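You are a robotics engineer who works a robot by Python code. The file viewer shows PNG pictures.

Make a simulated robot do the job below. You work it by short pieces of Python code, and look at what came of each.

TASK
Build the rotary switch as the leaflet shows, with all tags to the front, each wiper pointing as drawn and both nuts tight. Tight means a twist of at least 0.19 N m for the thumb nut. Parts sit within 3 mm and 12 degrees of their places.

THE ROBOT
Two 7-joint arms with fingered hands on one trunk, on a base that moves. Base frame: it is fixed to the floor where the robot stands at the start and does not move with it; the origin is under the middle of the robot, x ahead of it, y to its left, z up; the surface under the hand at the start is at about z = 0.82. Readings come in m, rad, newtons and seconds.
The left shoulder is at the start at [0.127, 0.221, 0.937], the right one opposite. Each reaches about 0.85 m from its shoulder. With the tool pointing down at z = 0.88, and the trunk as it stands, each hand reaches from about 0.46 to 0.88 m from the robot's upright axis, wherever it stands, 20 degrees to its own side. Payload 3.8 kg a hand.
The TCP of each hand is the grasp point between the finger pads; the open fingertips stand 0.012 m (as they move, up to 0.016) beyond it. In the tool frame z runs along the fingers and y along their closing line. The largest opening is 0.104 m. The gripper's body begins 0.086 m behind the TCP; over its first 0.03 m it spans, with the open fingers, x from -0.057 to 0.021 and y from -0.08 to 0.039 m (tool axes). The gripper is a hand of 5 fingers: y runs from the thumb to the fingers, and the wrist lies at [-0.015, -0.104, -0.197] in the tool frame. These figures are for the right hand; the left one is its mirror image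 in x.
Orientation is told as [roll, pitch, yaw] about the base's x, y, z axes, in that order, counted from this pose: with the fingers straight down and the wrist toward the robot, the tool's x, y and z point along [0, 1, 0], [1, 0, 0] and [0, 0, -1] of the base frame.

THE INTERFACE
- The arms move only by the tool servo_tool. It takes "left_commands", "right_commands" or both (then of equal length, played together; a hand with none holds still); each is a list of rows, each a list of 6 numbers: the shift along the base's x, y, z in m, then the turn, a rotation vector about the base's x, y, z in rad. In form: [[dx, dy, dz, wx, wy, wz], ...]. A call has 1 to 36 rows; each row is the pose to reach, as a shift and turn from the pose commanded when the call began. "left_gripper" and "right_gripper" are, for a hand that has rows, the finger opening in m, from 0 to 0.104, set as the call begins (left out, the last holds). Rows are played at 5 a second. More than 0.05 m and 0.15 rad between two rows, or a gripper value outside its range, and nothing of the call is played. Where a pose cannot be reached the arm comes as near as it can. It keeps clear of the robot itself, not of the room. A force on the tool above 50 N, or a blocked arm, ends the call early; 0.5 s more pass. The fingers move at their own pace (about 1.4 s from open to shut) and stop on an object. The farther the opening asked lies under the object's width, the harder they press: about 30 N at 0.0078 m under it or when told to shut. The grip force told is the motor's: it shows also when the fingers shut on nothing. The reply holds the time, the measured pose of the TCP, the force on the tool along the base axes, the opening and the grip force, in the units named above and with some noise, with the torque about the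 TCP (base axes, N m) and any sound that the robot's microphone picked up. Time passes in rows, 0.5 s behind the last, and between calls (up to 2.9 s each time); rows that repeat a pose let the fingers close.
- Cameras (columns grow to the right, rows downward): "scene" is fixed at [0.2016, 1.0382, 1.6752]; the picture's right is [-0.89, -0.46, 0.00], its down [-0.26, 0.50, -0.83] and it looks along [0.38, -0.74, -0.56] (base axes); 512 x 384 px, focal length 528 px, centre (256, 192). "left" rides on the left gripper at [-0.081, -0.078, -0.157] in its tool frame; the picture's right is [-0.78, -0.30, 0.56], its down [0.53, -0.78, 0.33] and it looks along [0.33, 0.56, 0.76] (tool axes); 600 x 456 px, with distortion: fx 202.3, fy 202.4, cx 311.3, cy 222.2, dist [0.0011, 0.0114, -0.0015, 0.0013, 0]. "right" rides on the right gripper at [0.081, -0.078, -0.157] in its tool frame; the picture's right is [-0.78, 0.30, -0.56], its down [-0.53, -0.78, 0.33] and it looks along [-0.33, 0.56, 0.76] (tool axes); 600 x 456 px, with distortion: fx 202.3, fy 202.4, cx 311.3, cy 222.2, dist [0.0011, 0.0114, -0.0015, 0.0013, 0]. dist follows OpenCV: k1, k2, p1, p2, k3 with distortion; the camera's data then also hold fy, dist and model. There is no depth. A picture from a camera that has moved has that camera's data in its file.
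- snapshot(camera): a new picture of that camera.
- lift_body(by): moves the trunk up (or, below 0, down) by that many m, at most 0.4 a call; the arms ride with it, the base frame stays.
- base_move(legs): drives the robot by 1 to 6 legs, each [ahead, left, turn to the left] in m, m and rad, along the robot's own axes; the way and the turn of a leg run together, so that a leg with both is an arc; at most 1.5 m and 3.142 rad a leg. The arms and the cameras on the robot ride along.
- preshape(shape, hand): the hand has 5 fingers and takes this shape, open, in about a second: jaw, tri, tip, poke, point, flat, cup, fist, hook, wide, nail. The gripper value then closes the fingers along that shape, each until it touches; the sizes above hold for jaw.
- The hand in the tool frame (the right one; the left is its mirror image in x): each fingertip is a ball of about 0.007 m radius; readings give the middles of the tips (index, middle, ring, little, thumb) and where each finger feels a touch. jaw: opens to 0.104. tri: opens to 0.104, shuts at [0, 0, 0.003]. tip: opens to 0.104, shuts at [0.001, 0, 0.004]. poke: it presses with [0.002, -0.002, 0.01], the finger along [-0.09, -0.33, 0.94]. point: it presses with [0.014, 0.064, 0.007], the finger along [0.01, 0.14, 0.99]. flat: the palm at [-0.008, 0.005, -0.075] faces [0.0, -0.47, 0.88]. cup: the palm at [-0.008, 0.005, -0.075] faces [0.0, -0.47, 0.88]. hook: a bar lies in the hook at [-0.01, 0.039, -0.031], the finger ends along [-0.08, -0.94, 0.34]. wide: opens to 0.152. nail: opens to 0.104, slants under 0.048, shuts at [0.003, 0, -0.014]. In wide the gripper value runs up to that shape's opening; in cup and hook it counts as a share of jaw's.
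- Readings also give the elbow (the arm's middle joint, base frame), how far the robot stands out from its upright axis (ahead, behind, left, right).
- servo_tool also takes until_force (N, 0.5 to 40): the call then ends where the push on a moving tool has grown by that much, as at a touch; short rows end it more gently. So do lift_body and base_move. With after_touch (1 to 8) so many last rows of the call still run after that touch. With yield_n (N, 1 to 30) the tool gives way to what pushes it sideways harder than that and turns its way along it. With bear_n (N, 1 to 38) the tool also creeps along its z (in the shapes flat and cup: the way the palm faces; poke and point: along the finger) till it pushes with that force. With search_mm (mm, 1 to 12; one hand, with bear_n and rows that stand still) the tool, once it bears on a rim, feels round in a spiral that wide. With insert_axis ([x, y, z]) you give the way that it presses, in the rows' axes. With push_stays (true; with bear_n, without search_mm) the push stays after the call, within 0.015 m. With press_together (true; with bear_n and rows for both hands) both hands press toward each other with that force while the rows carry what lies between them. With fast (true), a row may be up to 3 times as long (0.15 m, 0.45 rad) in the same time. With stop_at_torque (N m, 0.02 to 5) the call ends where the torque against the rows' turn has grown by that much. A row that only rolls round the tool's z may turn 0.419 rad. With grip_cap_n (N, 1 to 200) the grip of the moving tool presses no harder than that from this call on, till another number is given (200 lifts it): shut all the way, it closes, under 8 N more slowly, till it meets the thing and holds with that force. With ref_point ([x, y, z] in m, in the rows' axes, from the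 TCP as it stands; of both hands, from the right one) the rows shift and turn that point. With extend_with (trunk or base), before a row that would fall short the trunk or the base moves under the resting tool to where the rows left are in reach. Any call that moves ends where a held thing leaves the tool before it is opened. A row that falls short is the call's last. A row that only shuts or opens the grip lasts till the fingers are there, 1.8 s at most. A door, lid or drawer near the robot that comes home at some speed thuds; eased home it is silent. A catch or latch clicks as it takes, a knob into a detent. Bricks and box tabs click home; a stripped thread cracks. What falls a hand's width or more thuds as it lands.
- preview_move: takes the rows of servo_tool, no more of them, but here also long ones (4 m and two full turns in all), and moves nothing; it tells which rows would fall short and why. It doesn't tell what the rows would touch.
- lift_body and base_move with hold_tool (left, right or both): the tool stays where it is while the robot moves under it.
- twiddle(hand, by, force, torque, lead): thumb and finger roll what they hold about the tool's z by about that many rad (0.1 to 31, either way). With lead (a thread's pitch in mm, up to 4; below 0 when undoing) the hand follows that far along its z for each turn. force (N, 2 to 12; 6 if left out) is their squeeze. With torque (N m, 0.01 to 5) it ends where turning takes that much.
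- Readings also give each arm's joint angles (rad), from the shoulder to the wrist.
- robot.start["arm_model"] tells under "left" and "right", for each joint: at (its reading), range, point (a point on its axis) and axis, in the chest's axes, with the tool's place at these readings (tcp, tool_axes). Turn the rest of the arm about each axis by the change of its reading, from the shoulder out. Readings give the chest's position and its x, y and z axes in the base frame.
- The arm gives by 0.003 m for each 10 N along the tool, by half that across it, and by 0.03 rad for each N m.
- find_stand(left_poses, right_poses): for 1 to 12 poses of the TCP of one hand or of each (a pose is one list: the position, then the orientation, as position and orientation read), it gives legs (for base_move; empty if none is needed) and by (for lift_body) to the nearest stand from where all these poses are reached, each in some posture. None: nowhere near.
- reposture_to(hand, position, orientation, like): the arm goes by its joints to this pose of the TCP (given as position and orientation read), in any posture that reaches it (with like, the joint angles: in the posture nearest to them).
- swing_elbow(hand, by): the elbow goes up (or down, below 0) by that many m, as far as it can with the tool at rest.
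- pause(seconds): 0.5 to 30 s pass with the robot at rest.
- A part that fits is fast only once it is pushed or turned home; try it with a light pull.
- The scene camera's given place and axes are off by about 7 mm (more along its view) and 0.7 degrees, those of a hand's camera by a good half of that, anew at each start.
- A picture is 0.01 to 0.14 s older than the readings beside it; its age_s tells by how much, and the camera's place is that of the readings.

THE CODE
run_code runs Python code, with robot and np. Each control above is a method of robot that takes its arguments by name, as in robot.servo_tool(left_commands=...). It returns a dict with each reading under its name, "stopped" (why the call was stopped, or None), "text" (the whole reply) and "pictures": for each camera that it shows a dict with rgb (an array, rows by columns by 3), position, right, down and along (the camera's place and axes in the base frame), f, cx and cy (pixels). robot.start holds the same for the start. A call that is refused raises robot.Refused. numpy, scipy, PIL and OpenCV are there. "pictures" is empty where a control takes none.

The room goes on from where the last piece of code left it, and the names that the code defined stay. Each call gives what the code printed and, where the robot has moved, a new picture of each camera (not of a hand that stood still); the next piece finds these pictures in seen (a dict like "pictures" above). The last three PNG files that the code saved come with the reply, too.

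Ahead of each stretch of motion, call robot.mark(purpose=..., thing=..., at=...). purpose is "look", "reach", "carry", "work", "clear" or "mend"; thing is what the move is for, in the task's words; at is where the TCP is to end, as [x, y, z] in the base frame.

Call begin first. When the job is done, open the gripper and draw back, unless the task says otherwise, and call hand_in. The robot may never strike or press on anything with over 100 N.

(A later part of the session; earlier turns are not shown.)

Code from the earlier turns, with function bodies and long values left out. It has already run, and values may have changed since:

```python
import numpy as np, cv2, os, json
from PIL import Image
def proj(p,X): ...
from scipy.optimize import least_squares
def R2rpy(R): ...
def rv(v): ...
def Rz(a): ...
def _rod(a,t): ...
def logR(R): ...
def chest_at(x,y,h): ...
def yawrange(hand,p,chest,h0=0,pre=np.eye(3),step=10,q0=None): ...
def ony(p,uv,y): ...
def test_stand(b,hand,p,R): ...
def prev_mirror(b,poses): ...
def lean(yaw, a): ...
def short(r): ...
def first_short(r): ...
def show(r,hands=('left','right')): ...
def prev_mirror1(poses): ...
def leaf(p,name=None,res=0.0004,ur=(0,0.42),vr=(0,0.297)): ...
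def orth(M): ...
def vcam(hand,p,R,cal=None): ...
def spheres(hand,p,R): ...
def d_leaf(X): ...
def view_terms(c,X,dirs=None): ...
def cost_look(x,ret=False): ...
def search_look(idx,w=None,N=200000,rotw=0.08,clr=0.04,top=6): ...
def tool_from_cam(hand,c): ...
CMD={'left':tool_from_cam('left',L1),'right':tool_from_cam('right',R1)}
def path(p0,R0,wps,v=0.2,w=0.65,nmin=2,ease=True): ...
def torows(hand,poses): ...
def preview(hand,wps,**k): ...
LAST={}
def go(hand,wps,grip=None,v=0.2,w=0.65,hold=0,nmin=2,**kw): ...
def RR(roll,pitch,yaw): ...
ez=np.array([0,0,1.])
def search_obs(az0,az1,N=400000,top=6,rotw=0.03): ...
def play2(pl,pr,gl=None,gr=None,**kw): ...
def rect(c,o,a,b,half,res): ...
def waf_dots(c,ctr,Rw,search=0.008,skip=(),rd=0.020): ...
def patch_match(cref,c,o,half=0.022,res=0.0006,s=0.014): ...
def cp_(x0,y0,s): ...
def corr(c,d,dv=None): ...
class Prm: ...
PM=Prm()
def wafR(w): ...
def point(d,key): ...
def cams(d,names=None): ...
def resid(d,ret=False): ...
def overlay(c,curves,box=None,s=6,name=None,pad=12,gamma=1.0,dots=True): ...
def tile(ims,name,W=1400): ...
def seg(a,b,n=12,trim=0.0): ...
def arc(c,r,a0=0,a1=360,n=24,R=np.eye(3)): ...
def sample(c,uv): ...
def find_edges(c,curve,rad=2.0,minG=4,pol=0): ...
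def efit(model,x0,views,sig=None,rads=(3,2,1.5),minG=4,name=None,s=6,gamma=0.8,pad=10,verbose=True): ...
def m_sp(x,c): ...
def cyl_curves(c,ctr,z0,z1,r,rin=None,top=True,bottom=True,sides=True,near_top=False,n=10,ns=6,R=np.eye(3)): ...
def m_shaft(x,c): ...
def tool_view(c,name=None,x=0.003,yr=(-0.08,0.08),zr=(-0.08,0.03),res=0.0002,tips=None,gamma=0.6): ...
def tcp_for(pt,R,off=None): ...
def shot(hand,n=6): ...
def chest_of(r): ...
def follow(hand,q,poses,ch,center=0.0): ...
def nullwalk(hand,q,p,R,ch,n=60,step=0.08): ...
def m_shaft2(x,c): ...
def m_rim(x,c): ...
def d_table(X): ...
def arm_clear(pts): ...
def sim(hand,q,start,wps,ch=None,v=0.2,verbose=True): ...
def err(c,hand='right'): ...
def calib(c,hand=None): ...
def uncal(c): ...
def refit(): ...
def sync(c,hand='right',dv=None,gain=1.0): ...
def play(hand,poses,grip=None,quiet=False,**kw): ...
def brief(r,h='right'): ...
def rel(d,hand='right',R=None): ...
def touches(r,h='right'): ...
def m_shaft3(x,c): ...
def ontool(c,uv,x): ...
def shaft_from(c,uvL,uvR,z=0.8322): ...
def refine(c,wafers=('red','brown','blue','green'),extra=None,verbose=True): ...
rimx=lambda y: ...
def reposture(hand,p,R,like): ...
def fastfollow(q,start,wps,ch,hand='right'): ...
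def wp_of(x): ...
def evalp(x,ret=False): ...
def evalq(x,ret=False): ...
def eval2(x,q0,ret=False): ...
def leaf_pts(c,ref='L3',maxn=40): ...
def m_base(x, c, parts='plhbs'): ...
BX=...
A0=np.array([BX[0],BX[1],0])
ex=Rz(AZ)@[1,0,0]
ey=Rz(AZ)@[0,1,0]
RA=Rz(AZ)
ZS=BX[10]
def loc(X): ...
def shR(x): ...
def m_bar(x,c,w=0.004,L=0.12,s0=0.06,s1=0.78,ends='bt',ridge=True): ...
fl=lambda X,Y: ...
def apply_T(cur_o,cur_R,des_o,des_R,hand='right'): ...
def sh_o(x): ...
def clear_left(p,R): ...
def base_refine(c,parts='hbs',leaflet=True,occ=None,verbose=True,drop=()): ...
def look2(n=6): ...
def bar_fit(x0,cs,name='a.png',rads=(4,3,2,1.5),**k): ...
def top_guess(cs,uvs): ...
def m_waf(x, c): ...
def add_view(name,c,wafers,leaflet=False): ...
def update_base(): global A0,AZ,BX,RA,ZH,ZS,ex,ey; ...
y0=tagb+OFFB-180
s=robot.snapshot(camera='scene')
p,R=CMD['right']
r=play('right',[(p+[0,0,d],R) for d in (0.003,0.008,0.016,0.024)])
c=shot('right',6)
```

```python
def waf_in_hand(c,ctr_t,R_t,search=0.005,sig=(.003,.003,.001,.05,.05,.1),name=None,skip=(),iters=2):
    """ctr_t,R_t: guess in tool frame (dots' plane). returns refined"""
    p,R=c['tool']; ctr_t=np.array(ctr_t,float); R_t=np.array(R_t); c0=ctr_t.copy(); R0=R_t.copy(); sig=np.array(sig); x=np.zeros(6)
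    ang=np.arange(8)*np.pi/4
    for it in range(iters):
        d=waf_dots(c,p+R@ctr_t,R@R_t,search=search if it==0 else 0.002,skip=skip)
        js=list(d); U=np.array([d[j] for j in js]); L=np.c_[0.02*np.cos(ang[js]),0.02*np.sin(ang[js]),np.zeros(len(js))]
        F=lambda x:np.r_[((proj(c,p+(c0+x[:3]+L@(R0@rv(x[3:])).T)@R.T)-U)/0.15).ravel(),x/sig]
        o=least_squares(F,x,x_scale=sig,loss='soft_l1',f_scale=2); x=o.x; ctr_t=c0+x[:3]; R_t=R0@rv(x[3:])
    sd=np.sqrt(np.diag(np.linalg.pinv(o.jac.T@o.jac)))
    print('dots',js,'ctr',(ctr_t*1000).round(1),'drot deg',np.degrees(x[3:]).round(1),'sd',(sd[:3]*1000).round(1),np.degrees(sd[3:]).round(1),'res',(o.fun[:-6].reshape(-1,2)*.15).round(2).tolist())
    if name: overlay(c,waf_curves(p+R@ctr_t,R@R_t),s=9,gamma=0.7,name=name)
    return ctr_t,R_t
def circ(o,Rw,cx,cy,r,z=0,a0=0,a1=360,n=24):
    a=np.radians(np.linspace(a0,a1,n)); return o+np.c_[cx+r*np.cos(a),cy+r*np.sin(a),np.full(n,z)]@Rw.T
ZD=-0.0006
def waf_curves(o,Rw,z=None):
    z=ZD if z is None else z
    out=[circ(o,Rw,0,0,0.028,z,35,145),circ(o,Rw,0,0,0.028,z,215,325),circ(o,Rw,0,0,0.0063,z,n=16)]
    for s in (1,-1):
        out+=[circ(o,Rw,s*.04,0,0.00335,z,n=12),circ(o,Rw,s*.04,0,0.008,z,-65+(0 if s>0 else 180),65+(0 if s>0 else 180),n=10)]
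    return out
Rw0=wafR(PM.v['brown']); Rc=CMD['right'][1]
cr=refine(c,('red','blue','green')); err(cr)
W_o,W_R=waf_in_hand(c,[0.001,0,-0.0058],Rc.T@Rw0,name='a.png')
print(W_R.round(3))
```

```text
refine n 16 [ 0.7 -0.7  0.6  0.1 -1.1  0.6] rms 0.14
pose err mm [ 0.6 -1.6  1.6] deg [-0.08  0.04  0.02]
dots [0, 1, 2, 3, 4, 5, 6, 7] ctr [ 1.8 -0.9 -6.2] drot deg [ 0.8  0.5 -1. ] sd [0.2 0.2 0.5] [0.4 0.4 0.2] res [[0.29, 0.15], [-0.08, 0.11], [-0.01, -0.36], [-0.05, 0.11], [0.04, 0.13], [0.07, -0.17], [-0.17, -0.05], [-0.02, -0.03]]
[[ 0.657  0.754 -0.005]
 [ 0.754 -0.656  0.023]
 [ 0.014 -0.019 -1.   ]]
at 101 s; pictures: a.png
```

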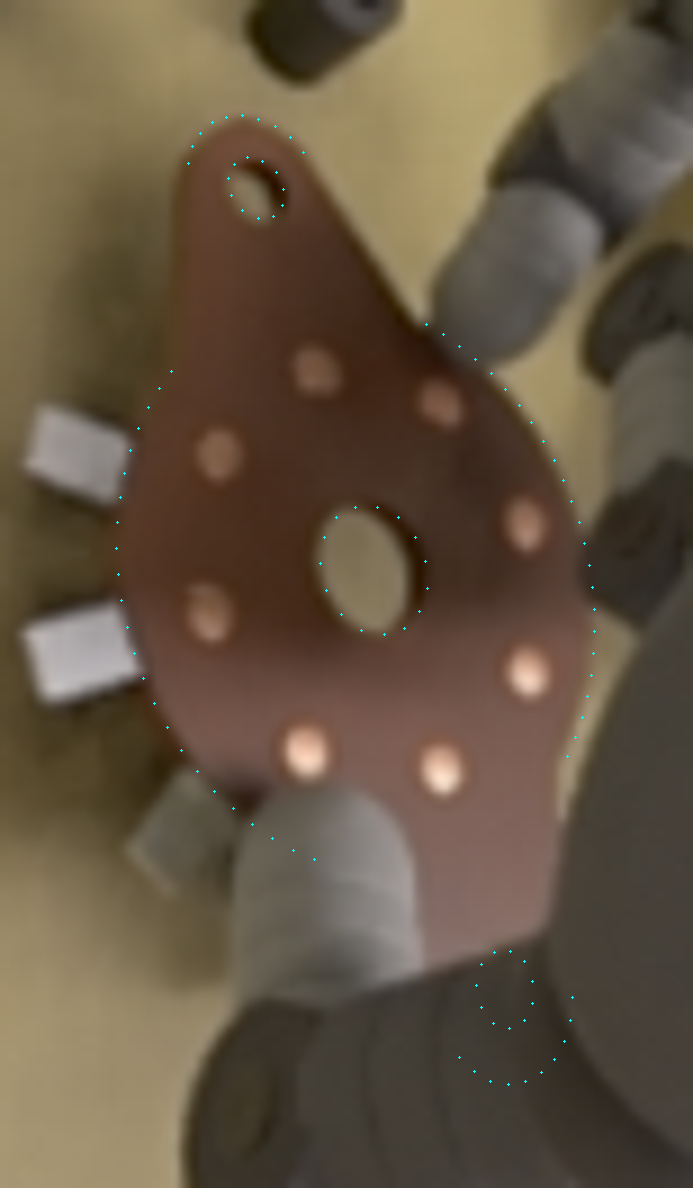

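```python
RWD=np.c_[ey,-ex,ez]
def tool_for(o_des,R_des,o_t,R_t):
    R=R_des@R_t.T; return np.array(o_des)-R@o_t,R
def L2W(x,y,z): return np.array([A0[0],A0[1],0])+ex*x/1000+ey*y/1000+np.array([0,0,z])
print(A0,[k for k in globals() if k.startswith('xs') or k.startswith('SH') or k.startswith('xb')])
cl=base_refine(shot('left',6))
ph,Rh=tool_for(L2W(5.4,-4.7,0.968),RWD,W_o,W_R)
print(ph,np.degrees(R2rpy(Rh)) if 'R2rpy' in globals() else Rh)
p,R=CMD['right']
wps=[(np.array([0.755,-0.125,0.90]),Rz(20)@R),(np.array([0.715,-0.03,0.985]),Rz(85)@R),(np.array([0.665,0.08,0.985]),Rz(150)@R),(ph+[0,0,0.012],Rh),(ph,Rh)]
q=np.array(LAST['r']['right_joint angles']) if 'right_joint angles' in LAST['r'] else None
print([k for k in LAST['r'].keys()])
sim('right',q,CMD['right'],wps); preview('right',wps)
overlay(cl,m_base(BX,cl,'hbs'),s=4,gamma=0.8,pad=30,name='a.png')
```

```text
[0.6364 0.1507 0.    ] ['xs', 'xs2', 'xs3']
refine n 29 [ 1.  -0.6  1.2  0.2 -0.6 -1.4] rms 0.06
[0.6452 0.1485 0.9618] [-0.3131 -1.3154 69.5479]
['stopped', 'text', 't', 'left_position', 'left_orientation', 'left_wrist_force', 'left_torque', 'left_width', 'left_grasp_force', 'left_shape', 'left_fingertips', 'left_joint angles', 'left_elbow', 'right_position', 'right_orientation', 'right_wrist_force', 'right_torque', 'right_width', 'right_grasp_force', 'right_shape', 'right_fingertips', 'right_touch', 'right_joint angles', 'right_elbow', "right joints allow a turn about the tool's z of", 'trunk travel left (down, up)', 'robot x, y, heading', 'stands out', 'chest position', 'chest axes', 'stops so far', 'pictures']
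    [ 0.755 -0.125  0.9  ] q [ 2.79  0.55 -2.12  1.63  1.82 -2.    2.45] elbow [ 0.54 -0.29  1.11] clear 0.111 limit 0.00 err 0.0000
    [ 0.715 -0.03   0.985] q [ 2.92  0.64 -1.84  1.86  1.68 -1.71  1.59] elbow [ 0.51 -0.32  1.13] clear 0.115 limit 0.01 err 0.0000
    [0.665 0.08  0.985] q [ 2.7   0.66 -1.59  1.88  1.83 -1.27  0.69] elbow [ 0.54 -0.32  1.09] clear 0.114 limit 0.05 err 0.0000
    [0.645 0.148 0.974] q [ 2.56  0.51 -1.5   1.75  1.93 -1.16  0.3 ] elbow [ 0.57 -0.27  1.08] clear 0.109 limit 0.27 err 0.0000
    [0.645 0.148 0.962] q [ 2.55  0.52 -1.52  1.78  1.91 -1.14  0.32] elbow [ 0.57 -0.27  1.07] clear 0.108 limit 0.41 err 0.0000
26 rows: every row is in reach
at 101 s; pictures: scene, a.png
```

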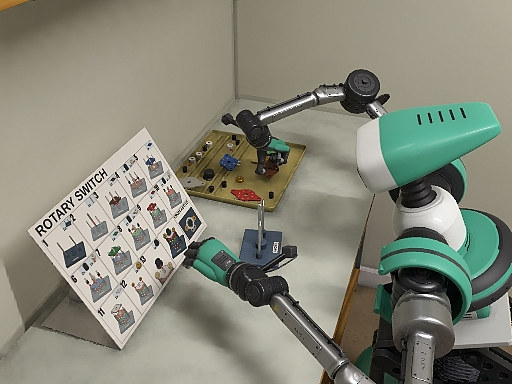

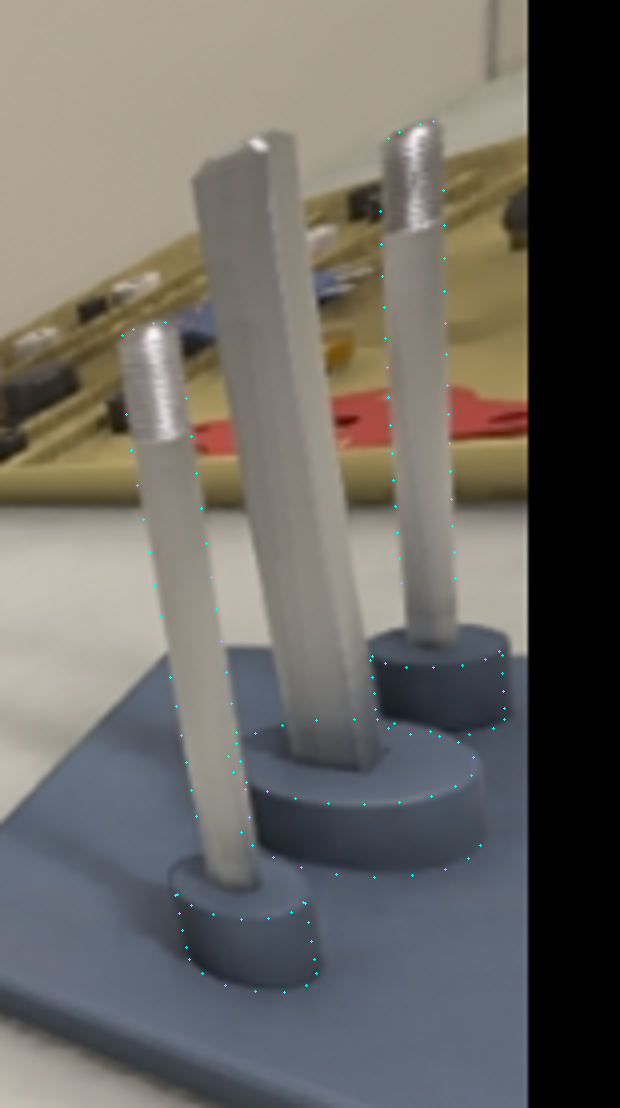

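```python
robot.mark(purpose='carry',thing='brown wafer',at=ph.round(4).tolist())
r=go('right',wps,v=0.15,w=0.6)
cr,cl=look2(); err(cr)
def show2(cr,cl,curves=lambda c:[],name='a.png',zc=0.95,sr=7,sl=4,half=0.06,gamma=0.8):
    ims=[]
    for c,s in ((cr,sr),(cl,sl)):
        pts=np.array([L2W(a,b,zc+d) for a in(-30,30) for b in(-half*1000,half*1000) for d in(-0.03,0.025)]); uv=proj(c,pts)
        box=(max(int(uv[:,0].min()),0),max(int(uv[:,1].min()),0),min(int(uv[:,0].max()),600),min(int(uv[:,1].max()),456))
        s=max(2,min(s,int(900/(box[2]-box[0])),int(1200/(box[3]-box[1]))))
        ims.append(overlay(c,curves(c) or [pts[:1]],box=box,s=s,gamma=gamma))
    tile(ims,name,W=1900)
W_o2,W_R2=waf_in_hand(cr,W_o,W_R,search=0.003)
p,R=cr['tool']
show2(cr,cl,lambda c:waf_curves(p+R@W_o2,R@W_R2)+m_base(BX,c,'hbs'))
```

```text
t 106.7 p [645.4 146.  962.1] cmd [645.2 148.5 961.8] F [-0.8, 0.0, -0.1] T [0.0, -0.01, 0.04] w 0.0522 g 6.9 elb [ 0.59 -0.27  1.04]
    idx [  0.5  29.6 -11.5] thumb [  0.  -32.3 -11. ] touch [[-0.0011, 0.0269, -0.0051], None, None, None, [0.0016, -0.0287, -0.0038]]
refine n 17 [ 0.6 -0.4 -0.3  0.9  0.5 -1. ] rms 0.1
refine n 29 [ 0.9 -0.6  1.1  1.  -0.6 -1.5] rms 0.06
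pose err mm [ 0.4 -1.4  1.3] deg [ 0.19 -0.1  -0.16]
dots [0, 1, 2, 3, 4, 5, 6, 7] ctr [ 1.2 -1.2 -4.4] drot deg [-2.  -0.2  1.2] sd [0.3 0.3 0.6] [0.5 0.5 0.2] res [[-0.15, -0.13], [-0.02, 0.07], [0.18, 0.17], [-0.17, -3.23], [0.17, 0.19], [0.0, 0.23], [-0.11, 0.05], [0.11, -0.26]]
at 107 s; pictures: scene, right, a.png
```

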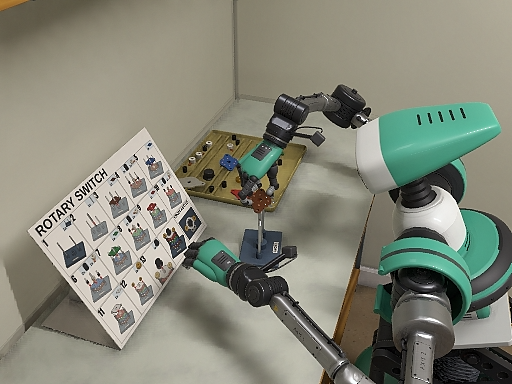

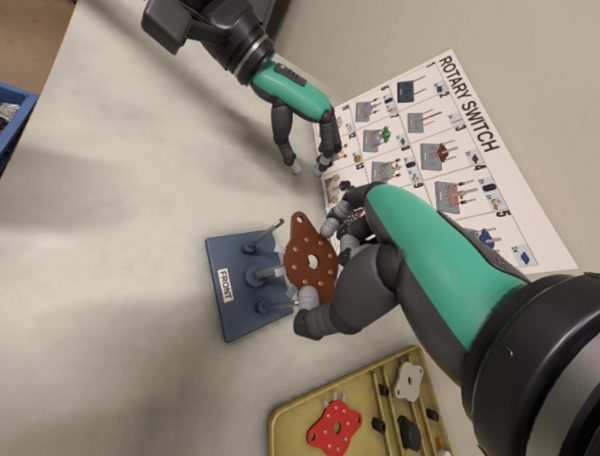

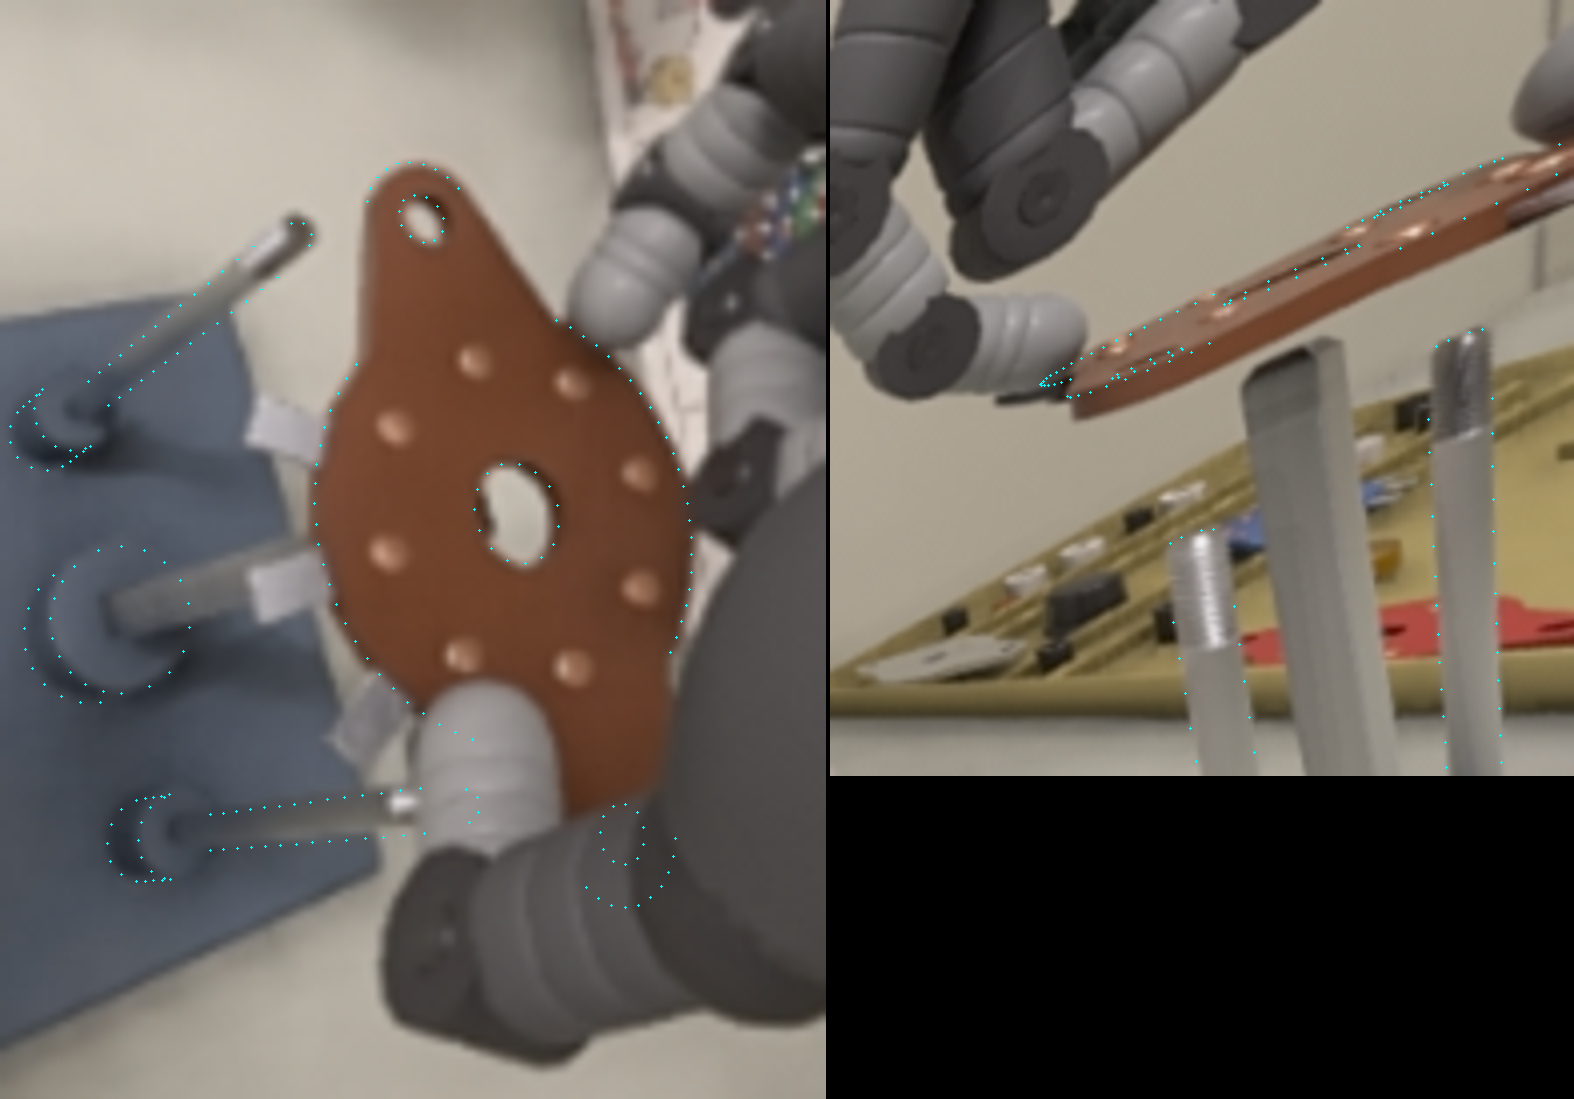

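```python
from matplotlib.path import Path as MPath
```

```text
Traceback (most recent call last):
  File "code91", line 1, in <module>
    from matplotlib.path import Path as MPath
ModuleNotFoundError: No module named 'matplotlib'
at 107 s; pictures: none, as the robot has not moved
```

```python
import cv2
def waf_outline(n=1):
    # list of 2D polylines (ccw), with normals by differencing
    a=lambda cx,r,a0,a1,k:np.c_[cx+r*np.cos(np.radians(np.linspace(a0,a1,k))),r*np.sin(np.radians(np.linspace(a0,a1,k)))]
    l=lambda p,q,k:np.array(p)+np.linspace(.1,.9,k)[:,None]*(np.array(q)-np.array(p))
    t=(0.04+0.008*np.cos(np.radians(68)),0.008*np.sin(np.radians(68))); nk=(0.0235,0.015)
    h=[a(0.04,.008,-68,68,9),l(t,nk,6),a(0,.028,36,144,16),l((-nk[0],nk[1]),(-t[0],t[1]),6)]
    return h+[-x for x in h]
WOUT=waf_outline(); WPOLY=np.vstack(WOUT); WT=0.003
def m_waf(o,Rw,c,th=WT,holes=True,outl=None):
    """o: centre of the top face"""
    outl=WOUT if outl is None else outl
    v=Rw.T@(c['position']-o); out=[]; P_=lambda xy,z:o+np.c_[xy,np.full(len(xy),z)]@Rw.T
    above=v[2]>0
    for pl in outl:
        t=np.gradient(pl,axis=0); nn=np.c_[t[:,1],-t[:,0]]; nn/=np.linalg.norm(nn,axis=1,keepdims=True)
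        dv=v[:2]-pl; f=(nn*dv).sum(1)/np.linalg.norm(dv,axis=1)
        for m,z in ((f>0.15,-th if above else 0),(f<-0.15,0 if above else -th)):
            idx=np.where(m)[0]
            for run in np.split(idx,np.where(np.diff(idx)>1)[0]+1):
                if len(run)>=2: out.append(P_(pl[run],z))
    el=np.degrees(np.arctan2(abs(v[2]),np.hypot(v[0],v[1])))
    if el<35:
        for s in (1,-1):   # upright edges at the outermost points
            u=np.array([-v[1],v[0]])*s; ang=((WPOLY-v[:2])@u)/np.linalg.norm(WPOLY-v[:2],axis=1); q=WPOLY[ang.argmax()]
            out.append(o+np.c_[np.tile(q,(4,1)),np.linspace(-.2*th,-.8*th,4)]@Rw.T)
    if holes and el>=35:
        for cx,r in ((0,.0063),(.04,.00335),(-.04,.00335)):
            az=np.degrees(np.arctan2(v[1],v[0]-cx)); out.append(circ(o,Rw,cx,0,r,0,az-60,az+60,7)); out.append(circ(o,Rw,cx,0,r,-th,az+180-45,az+180+45,6))
    return out
def behind_waf(X,c,o,Rw,m=0.001):
    v=Rw.T@(c['position']-o); Y=(X-o)@Rw; hid=np.zeros(len(X),bool); cnt=(WPOLY*1000).astype(np.float32).reshape(-1,1,2)
    for z in (0,-WT):
        t=(z-Y[:,2])/(v[2]-Y[:,2]); Q=Y[:,:2]+t[:,None]*(v[:2]-Y[:,:2])
        hid|=np.array([0<tt<1 and cv2.pointPolygonTest(cnt,(float(q[0]*1000),float(q[1]*1000)),True)>-m*1000 for tt,q in zip(t,Q)])
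    return hid
def behind_balls(X,c,balls):
    d=X-c['position']; L=np.linalg.norm(d,axis=1); d=d/L[:,None]; hid=np.zeros(len(X),bool)
    for b,r in balls:
        e=b-c['position']; t=d@e; hid|=(e@e-t*t<r*r)&(t<L+r*0.5)
    return hid
def m_studs(c,z0):
    out=[]
    for s in (1,-1):
        o=A0+s*0.04*ey
        out+=cyl_curves(c,o,z0,ZS-0.001,0.0029,top=False,bottom=False,ns=max(5,int((ZS-z0)/0.004)))
        out+=cyl_curves(c,o,z0,ZS-0.0003,0.0029*0.7,top=True,bottom=False,sides=False,n=4)
    return out
def camd(c,d,P0):
    Q=rv(d[3:]); q=dict(c); q.update(position=P0+Q@(c['position']-P0)+d[:3],right=Q@c['right'],down=Q@c['down'],along=Q@c['along'])
    if 'tool' in c: q['tool']=(P0+Q@(c['tool'][0]-P0)+d[:3],Q@c['tool'][1])
    return q
def jfit(views,model,x0,sig,hide=None,pts=None,rads=(3,2,1.5),csig=(.0006,.0015),P0=None,minG=4,verbose=True):
    """model(x,c)->list of (tag,curve); hide(x,c,tag,curve)->mask; pts(x,c,i)->(X,U)"""
    P0=A0+[0,0,0.94] if P0 is None else P0
    x=np.array(x0,float); x0=x.copy(); sig=np.array(sig,float); fr=sig>0; nx=fr.sum(); cs=np.array([csig[0]]*3+[csig[1]]*3); D=np.zeros((len(views),6))
    for rad in rads:
        vs=[camd(c,d,P0) for c,d in zip(views,D)]; xr=x.copy(); M=[]
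        for c in vs:
            mm=[]
            for tag,cv_ in model(x,c,xr,c):
                e,nn,w=find_edges(c,cv_,rad,minG)
                if hide: w=w*~hide(x,c,tag,cv_)
                mm.append((e,nn,w))
            M.append(mm)
        def F(z):
            xx=x.copy(); xx[fr]=z[:nx]; out=[]; DD=z[nx:].reshape(-1,6)
            for i,(c0,c1,mm,d) in enumerate(zip(views,vs,M,DD)):
                c=camd(c0,d,P0); cvs=model(xx,c1,xr,c1); X=np.vstack([k[1] for k in cvs])
                e=np.vstack([k[0] for k in mm]); nn=np.vstack([k[1] for k in mm]); w=np.concatenate([k[2] for k in mm])
                out.append(((proj(c,X)-e)*nn).sum(1)*w/0.3)
                if pts:
                    k=pts(xx,c,i)
                    if k is not None: out.append(((proj(c,k[0])-k[1])/0.15).ravel())
            r=np.concatenate(out); r=np.sign(r)*np.sqrt(2.0*np.log1p(r*r/2.0))
            return np.r_[r,(z[:nx]-x0[fr])/sig[fr],(DD/cs).ravel()]
        o=least_squares(F,np.r_[x[fr],D.ravel()],x_scale=np.r_[np.minimum(sig[fr],0.01),np.tile(cs,len(views))],max_nfev=10); x[fr]=o.x[:nx]; D=o.x[nx:].reshape(-1,6)
    sd=np.zeros(len(x)); sd[fr]=np.sqrt(np.diag(np.linalg.pinv(o.jac.T@o.jac)))[:nx]
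    if verbose: print('x',(x*1000).round(1),'+-',(sd*1000).round(1),'cam',(D*1000).round(1).tolist())
    return x,[camd(c,d,P0) for c,d in zip(views,D)]
def rigid(curves,o0,R0,o1,R1): return [o1+(cv_-o0)@R0@R1.T for cv_ in curves]
def wpose(x): return A0+RA@np.array([x[0],x[1],0])+[0,0,x[2]],RA@rv([x[3],x[4],0])@rv([0,0,x[5]])@RA.T@RWD
def wx(o,Rw):
    l=RA.T@(o-A0); Q=RA.T@Rw@RWD.T@RA; n=Q[:,2]; t=np.array([-n[1],n[0],0]); return np.r_[l,t[:2],logR(rv(t).T@Q)[2]]
SHB=np.array([-0.0003,0.0003,0.836])
def sh_pose(s):  # s: top x,y (local), turn, top z
    top=np.array([s[0],s[1],s[3]]); b=np.array([-s[0]*0.05,-s[1]*0.05,s[3]-0.12]); n=(top-b)/np.linalg.norm(top-b)
    return A0+RA@top,RA@rv([-n[1],n[0],0])@rv([0,0,s[2]])
def m_shaft(o,R,c,z0,z1=None,w=0.004,top=True):
    v=R.T@(c['position']-o); sx,sy=np.sign(v[0]),np.sign(v[1]); k=w-0.0003; P_=lambda a,b,z:o+R@np.array([a,b,z]); l0=z0-o[2]; l1=-0.002 if z1 is None else z1-o[2]; n=max(4,int((l1-l0)/0.004)); out=[]
    for a,b in ((sx*k,-sy*k),(-sx*k,sy*k),(sx*k,sy*k)): out.append(seg(P_(a,b,l0),P_(a,b,l1),n))
    if top:
        t=-1 if v[2]>0 else 1
        out+=[seg(P_(t*sx*k,-k,-.0003),P_(t*sx*k,k,-.0003),4,0.2),seg(P_(-k,t*sy*k,-.0003),P_(k,t*sy*k,-.0003),4,0.2)]
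    return out
def finger_balls(c,r=None):
    r=LAST['r'] if r is None else r; p,R=c['tool']; T=np.array(r['right_fingertips']); B=[]
    for t,d in ((T[0],np.array([0,.8,-.6])),(T[4],np.array([0,-.8,-.6]))):
        for k,rr in ((0,.0078),(.006,.008),(.012,.0085),(.02,.009)): B.append((p+R@(t+k*d),rr))
    for t in ((0,-.046,-.035),(0,-.04,-.05),(0,-.033,-.065),(0,-.025,-.08)): B.append((p+R@np.array(t),.0135))
    return B
SH=np.array([0.0054,-0.0047,np.radians(-7),0.956])
def fit_waf(cr,cl,o_t,R_t,z0=0.852,dots=True,name='a.png',shaft=True,skip=(),rads=(3,2,1.5),**k):
    global SH
    p,R=cr['tool']; x0=np.r_[wx(p+R@o_t,R@R_t),SH]; balls=finger_balls(cr); dd={}
    if dots:
        dd=waf_dots(cr,p+R@(o_t-R_t[:,2]*ZD),R@R_t,search=0.003,skip=skip); ang=np.array(list(dd))*np.pi/4; Ld=np.c_[.02*np.cos(ang),.02*np.sin(ang),np.full(len(ang),-ZD)]; Ud=np.array(list(dd.values()))
    def model(x,c,xr,_):
        out=[('s',q) for q in m_studs(c,z0)]
        out+=[('w',q) for q in rigid(m_waf(*wpose(xr),c),*wpose(xr),*wpose(x))]
        if shaft: out+=[('h',q) for q in rigid(m_shaft(*sh_pose(xr[6:]),c,z0+0.003),*sh_pose(xr[6:]),*sh_pose(x[6:]))]
        return out
    def hide(x,c,tag,cv_):
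        h=behind_balls(cv_,c,balls)
        if tag!='w': h|=behind_waf(cv_,c,*wpose(x))
        return h
    def pts(x,c,i):
        if i==0 and len(dd): o,Rw=wpose(x); return o+Ld@Rw.T,Ud
    x,vs=jfit([cr,cl],model,x0,[.003,.003,.003,.05,.05,.05]+([.003,.003,.1,.0005] if shaft else [0]*4),hide=hide,pts=pts,rads=rads,**k)
    SH=x[6:].copy(); o,Rw=wpose(x)
    print('wafer mm',(x[:3]*1000).round(1),'tilt/turn deg',np.degrees(x[3:6]).round(1),'shaft top',(SH[:2]*1000).round(1),'turn',np.degrees(SH[2]).round(1),'z',SH[3].round(4))
    for s in (1,-1): print('  ear',s,loc(o+s*0.04*Rw[:,0]-WT*Rw[:,2]))
    show2(*vs,lambda c:[q[~hide(x,c,t,q)] for t,q in model(x,c,x,c) if (~hide(x,c,t,q)).any()],name=name)
    return o,Rw,vs
import time; t0=time.time()
o,Rw,vs=fit_waf(cr,cl,W_o2+W_R2[:,2]*ZD,W_R2); print(time.time()-t0); err(vs[0])
```

```text
x [   5.9   -7.5  966.6    2.5  -61.2    6.     5.8   -5.6 -108.7  957. ] +- [ 0.2  0.1  0.1  1.6  2.4  2.7  0.2  0.5 11.2  0.1] cam [[-0.4, -1.0, 0.5, 0.3, -0.9, 0.2], [0.8, -0.8, -0.3, 1.8, 0.2, -2.5]]
wafer mm [  5.9  -7.5 966.6] tilt/turn deg [ 0.1 -3.5  0.3] shaft top [ 5.8 -5.6] turn -6.2 z 0.957
  ear 1 [  5.8  32.5 963.7]
  ear -1 [  6.3 -47.5 963.6]
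5.132671594619751
pose err mm [-0.  -2.4  1.9] deg [ 0.21 -0.15 -0.15]
at 107 s; pictures: a.png
```

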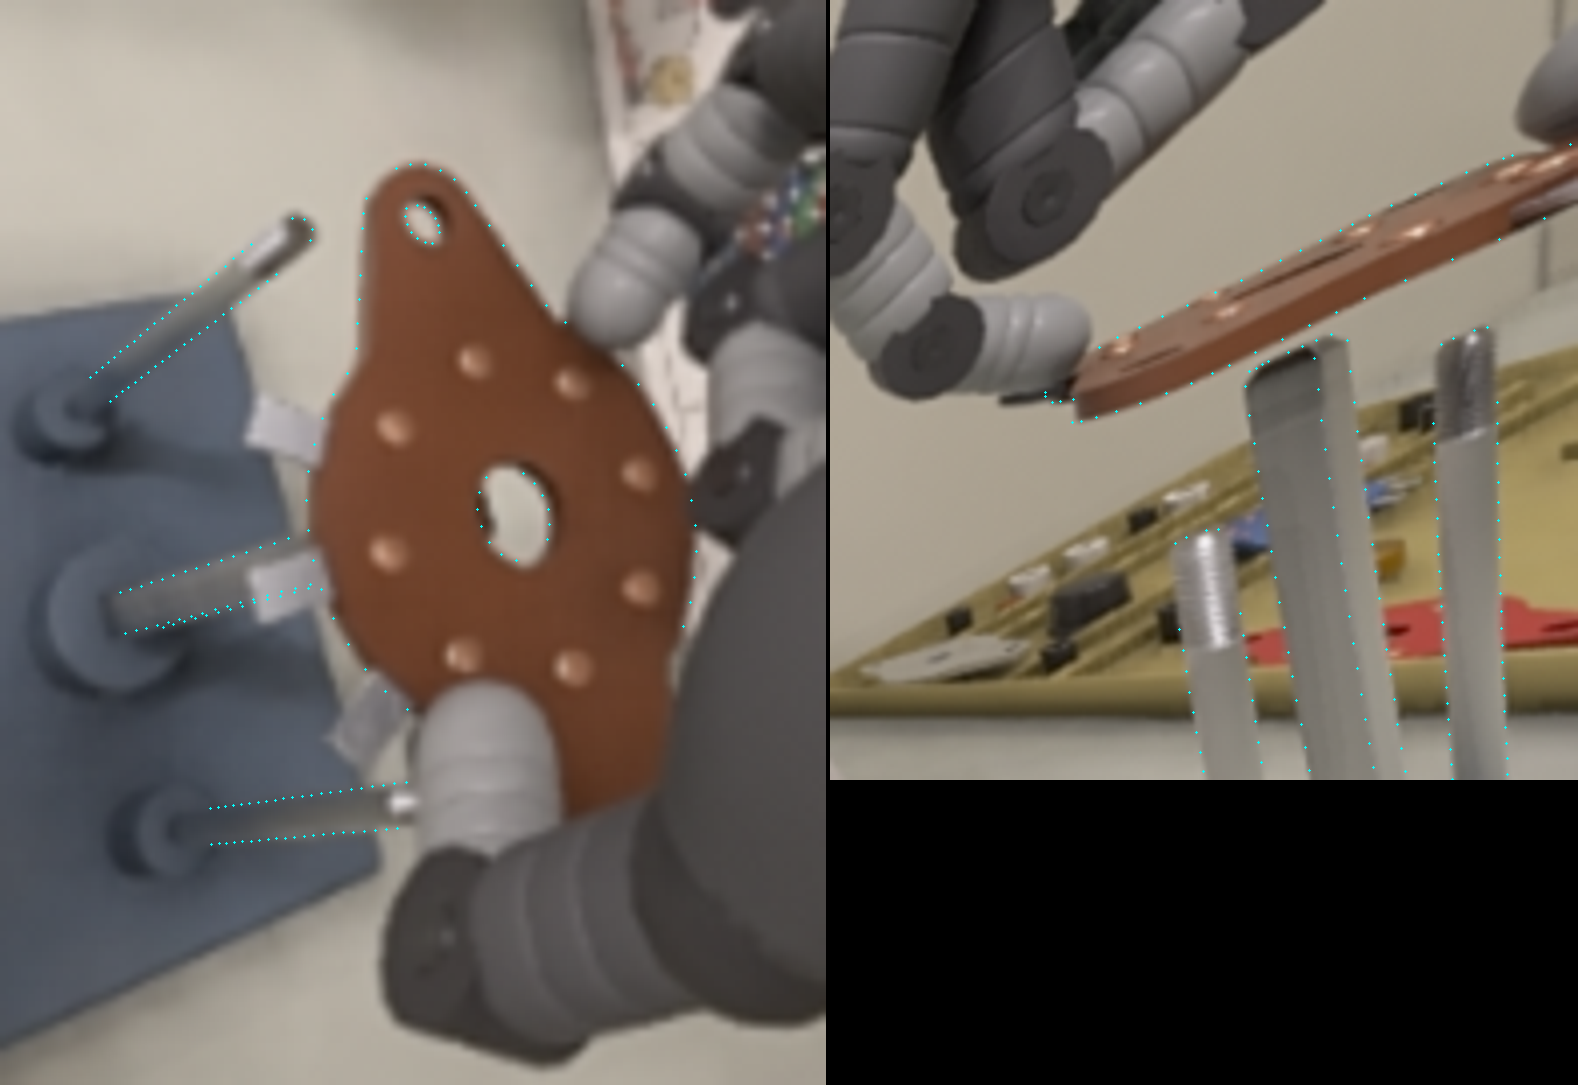

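```python
p,R=vs[0]['tool']; Wt_o=R.T@(o-p); Wt_R=R.T@Rw
sync(vs[0])
T=lambda x,y,z:tool_for(L2W(x,y,z),RWD,Wt_o,Wt_R)
robot.mark(purpose='carry',thing='brown wafer',at=T(0,0,0.953)[0].round(4).tolist())
sx,sy=SH[:2]*1000
ps=[T(sx,sy-1,0.965),T(sx,sy,0.963),T(sx,sy,0.961),T(sx,sy,0.958),T(sx,sy,0.955),T(sx*.7,sy*.7,0.954),T(sx*.35,sy*.35,0.953),T(0,0,0.952)]
r=play('right',ps,until_force=2.5); print(r['stopped'])
cr,cl=look2(); SH[:2]=0
o,Rw,vs=fit_waf(cr,cl,Wt_o,Wt_R,shaft=False); err(vs[0])
```

```text
sync mm [-0.  -2.4  1.9] deg [ 0.21 -0.15 -0.15]
t 108.8 p [636.6 151.2 947.7] cmd [636.9 150.9 949. ] F [-0.4, 0.0, -0.7] T [0.01, 0.03, -0.01] w 0.0521 g 6.6 elb [ 0.6  -0.26  1.04]
    idx [  0.5  29.6 -11.5] thumb [  0.  -32.3 -11. ] touch [[-0.0007, 0.0271, -0.0038], None, None, None, [0.0017, -0.029, -0.0037]]
None
refine n 18 [ 1.   0.2 -0.   0.8  0.4 -1.1] rms 0.11
refine n 29 [ 1.1 -0.5  0.8  0.1 -0.2 -1.3] rms 0.07
x [  -0.2    0.6  952.    -2.5   11.6  -14.7    0.     0.  -108.7  957. ] +- [0.2 0.1 0.2 1.8 3.2 2.8 0.  0.  0.  0. ] cam [[-0.3, -0.8, 0.3, -0.8, -0.6, 0.3], [0.1, -0.0, -0.2, 0.9, 0.2, -1.2]]
wafer mm [ -0.2   0.6 952. ] tilt/turn deg [-0.1  0.7 -0.8] shaft top [0. 0.] turn -6.2 z 0.957
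  ear 1 [  0.3  40.6 948.9]
  ear -1 [ -0.8 -39.4 949.1]
pose err mm [-0.1  0.3  0.1] deg [-0.4   0.05 -0.06]
at 109 s; pictures: scene, right, a.png
```

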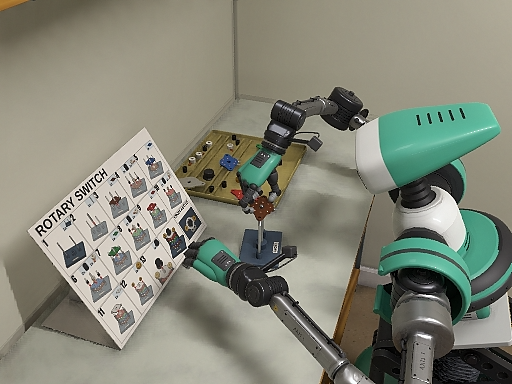

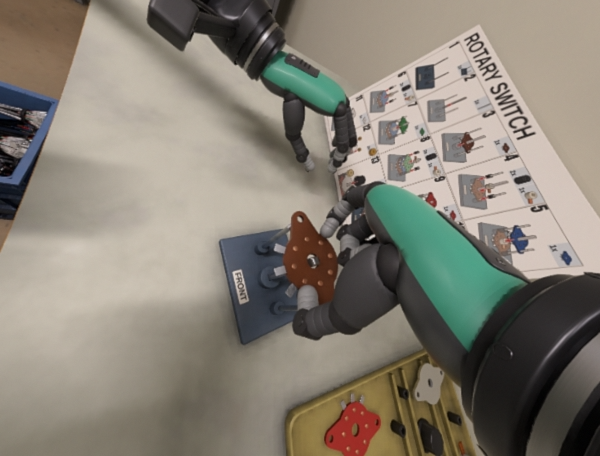

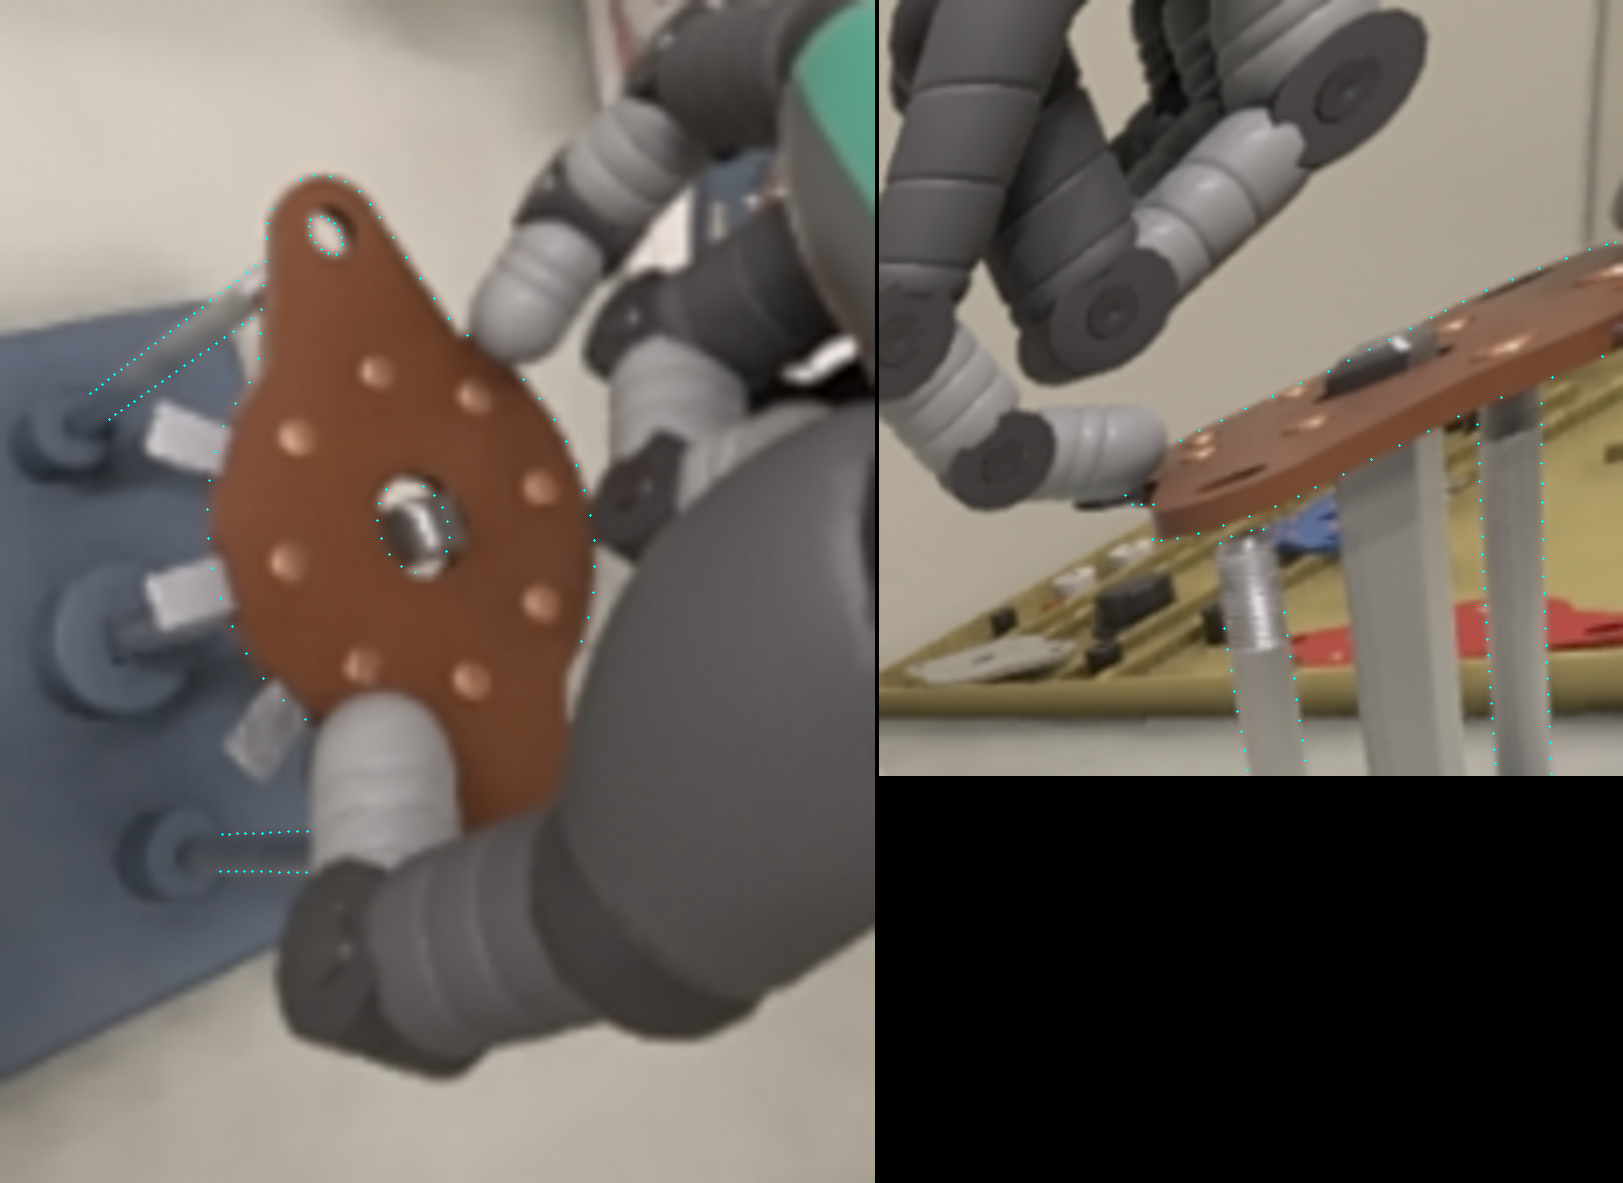

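```python
p,R=vs[0]['tool']; Wt_o=R.T@(o-p); Wt_R=R.T@Rw
sync(vs[0])
ps=[T(0,0,z) for z in (0.9515,0.950,0.948,0.946,0.943,0.939,0.935,0.931)]
robot.mark(purpose='carry',thing='brown wafer',at=ps[-1][0].round(4).tolist())
r=play('right',ps,until_force=2.0); print(r['stopped'])
cr,cl=look2()
o,Rw,vs=fit_waf(cr,cl,Wt_o,Wt_R,shaft=False); err(vs[0])
```

```text
sync mm [-0.1  0.3  0.1] deg [-0.4   0.05 -0.06]
t 110.3 p [637.7 150.6 944.3] cmd [637.2 150.7 944.3] F [0.1, 0.9, -0.6] T [0.05, 0.02, 0.0] w 0.0518 g 6.8 elb [ 0.6  -0.26  1.04]
    idx [  0.5  29.6 -11.5] thumb [  1.9 -31.7 -11.3] touch [[-0.0015, 0.0268, -0.0053], None, None, None, [0.002, -0.0276, -0.0038]]
    >> stopped in row 5 (right hand): the force on the tool changed by as much as was asked; the commanded pose now lies on the row's line, as far along as the tool got
stopped in row 5 (right hand): the force on the tool changed by as much as was asked; the commanded pose now lies on the row's line, as far along as the tool got
refine n 18 [ 0.3  0.2 -1.1  0.4  1.4 -0.3] rms 0.1
refine n 29 [ 1.3 -0.6  0.7  0.1 -0.1 -1.3] rms 0.06
x [   0.7   -0.4  947.7   18.9   29.1   -9.1    0.     0.  -108.7  957. ] +- [0.2 0.1 0.4 2.  3.  3.  0.  0.  0.  0. ] cam [[-0.3, -0.6, 0.3, -0.5, -0.5, -0.2], [0.1, 0.0, -0.3, 0.5, 0.1, -0.9]]
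wafer mm [  0.7  -0.4 947.7] tilt/turn deg [ 1.1  1.7 -0.5] shaft top [0. 0.] turn -6.2 z 0.957
  ear 1 [  1.   39.6 945.4]
  ear -1 [  0.3 -40.3 944. ]
pose err mm [ 0.9 -0.5  0.2] deg [-0.16  0.13  0.09]
at 110 s; pictures: scene, right, a.png
```

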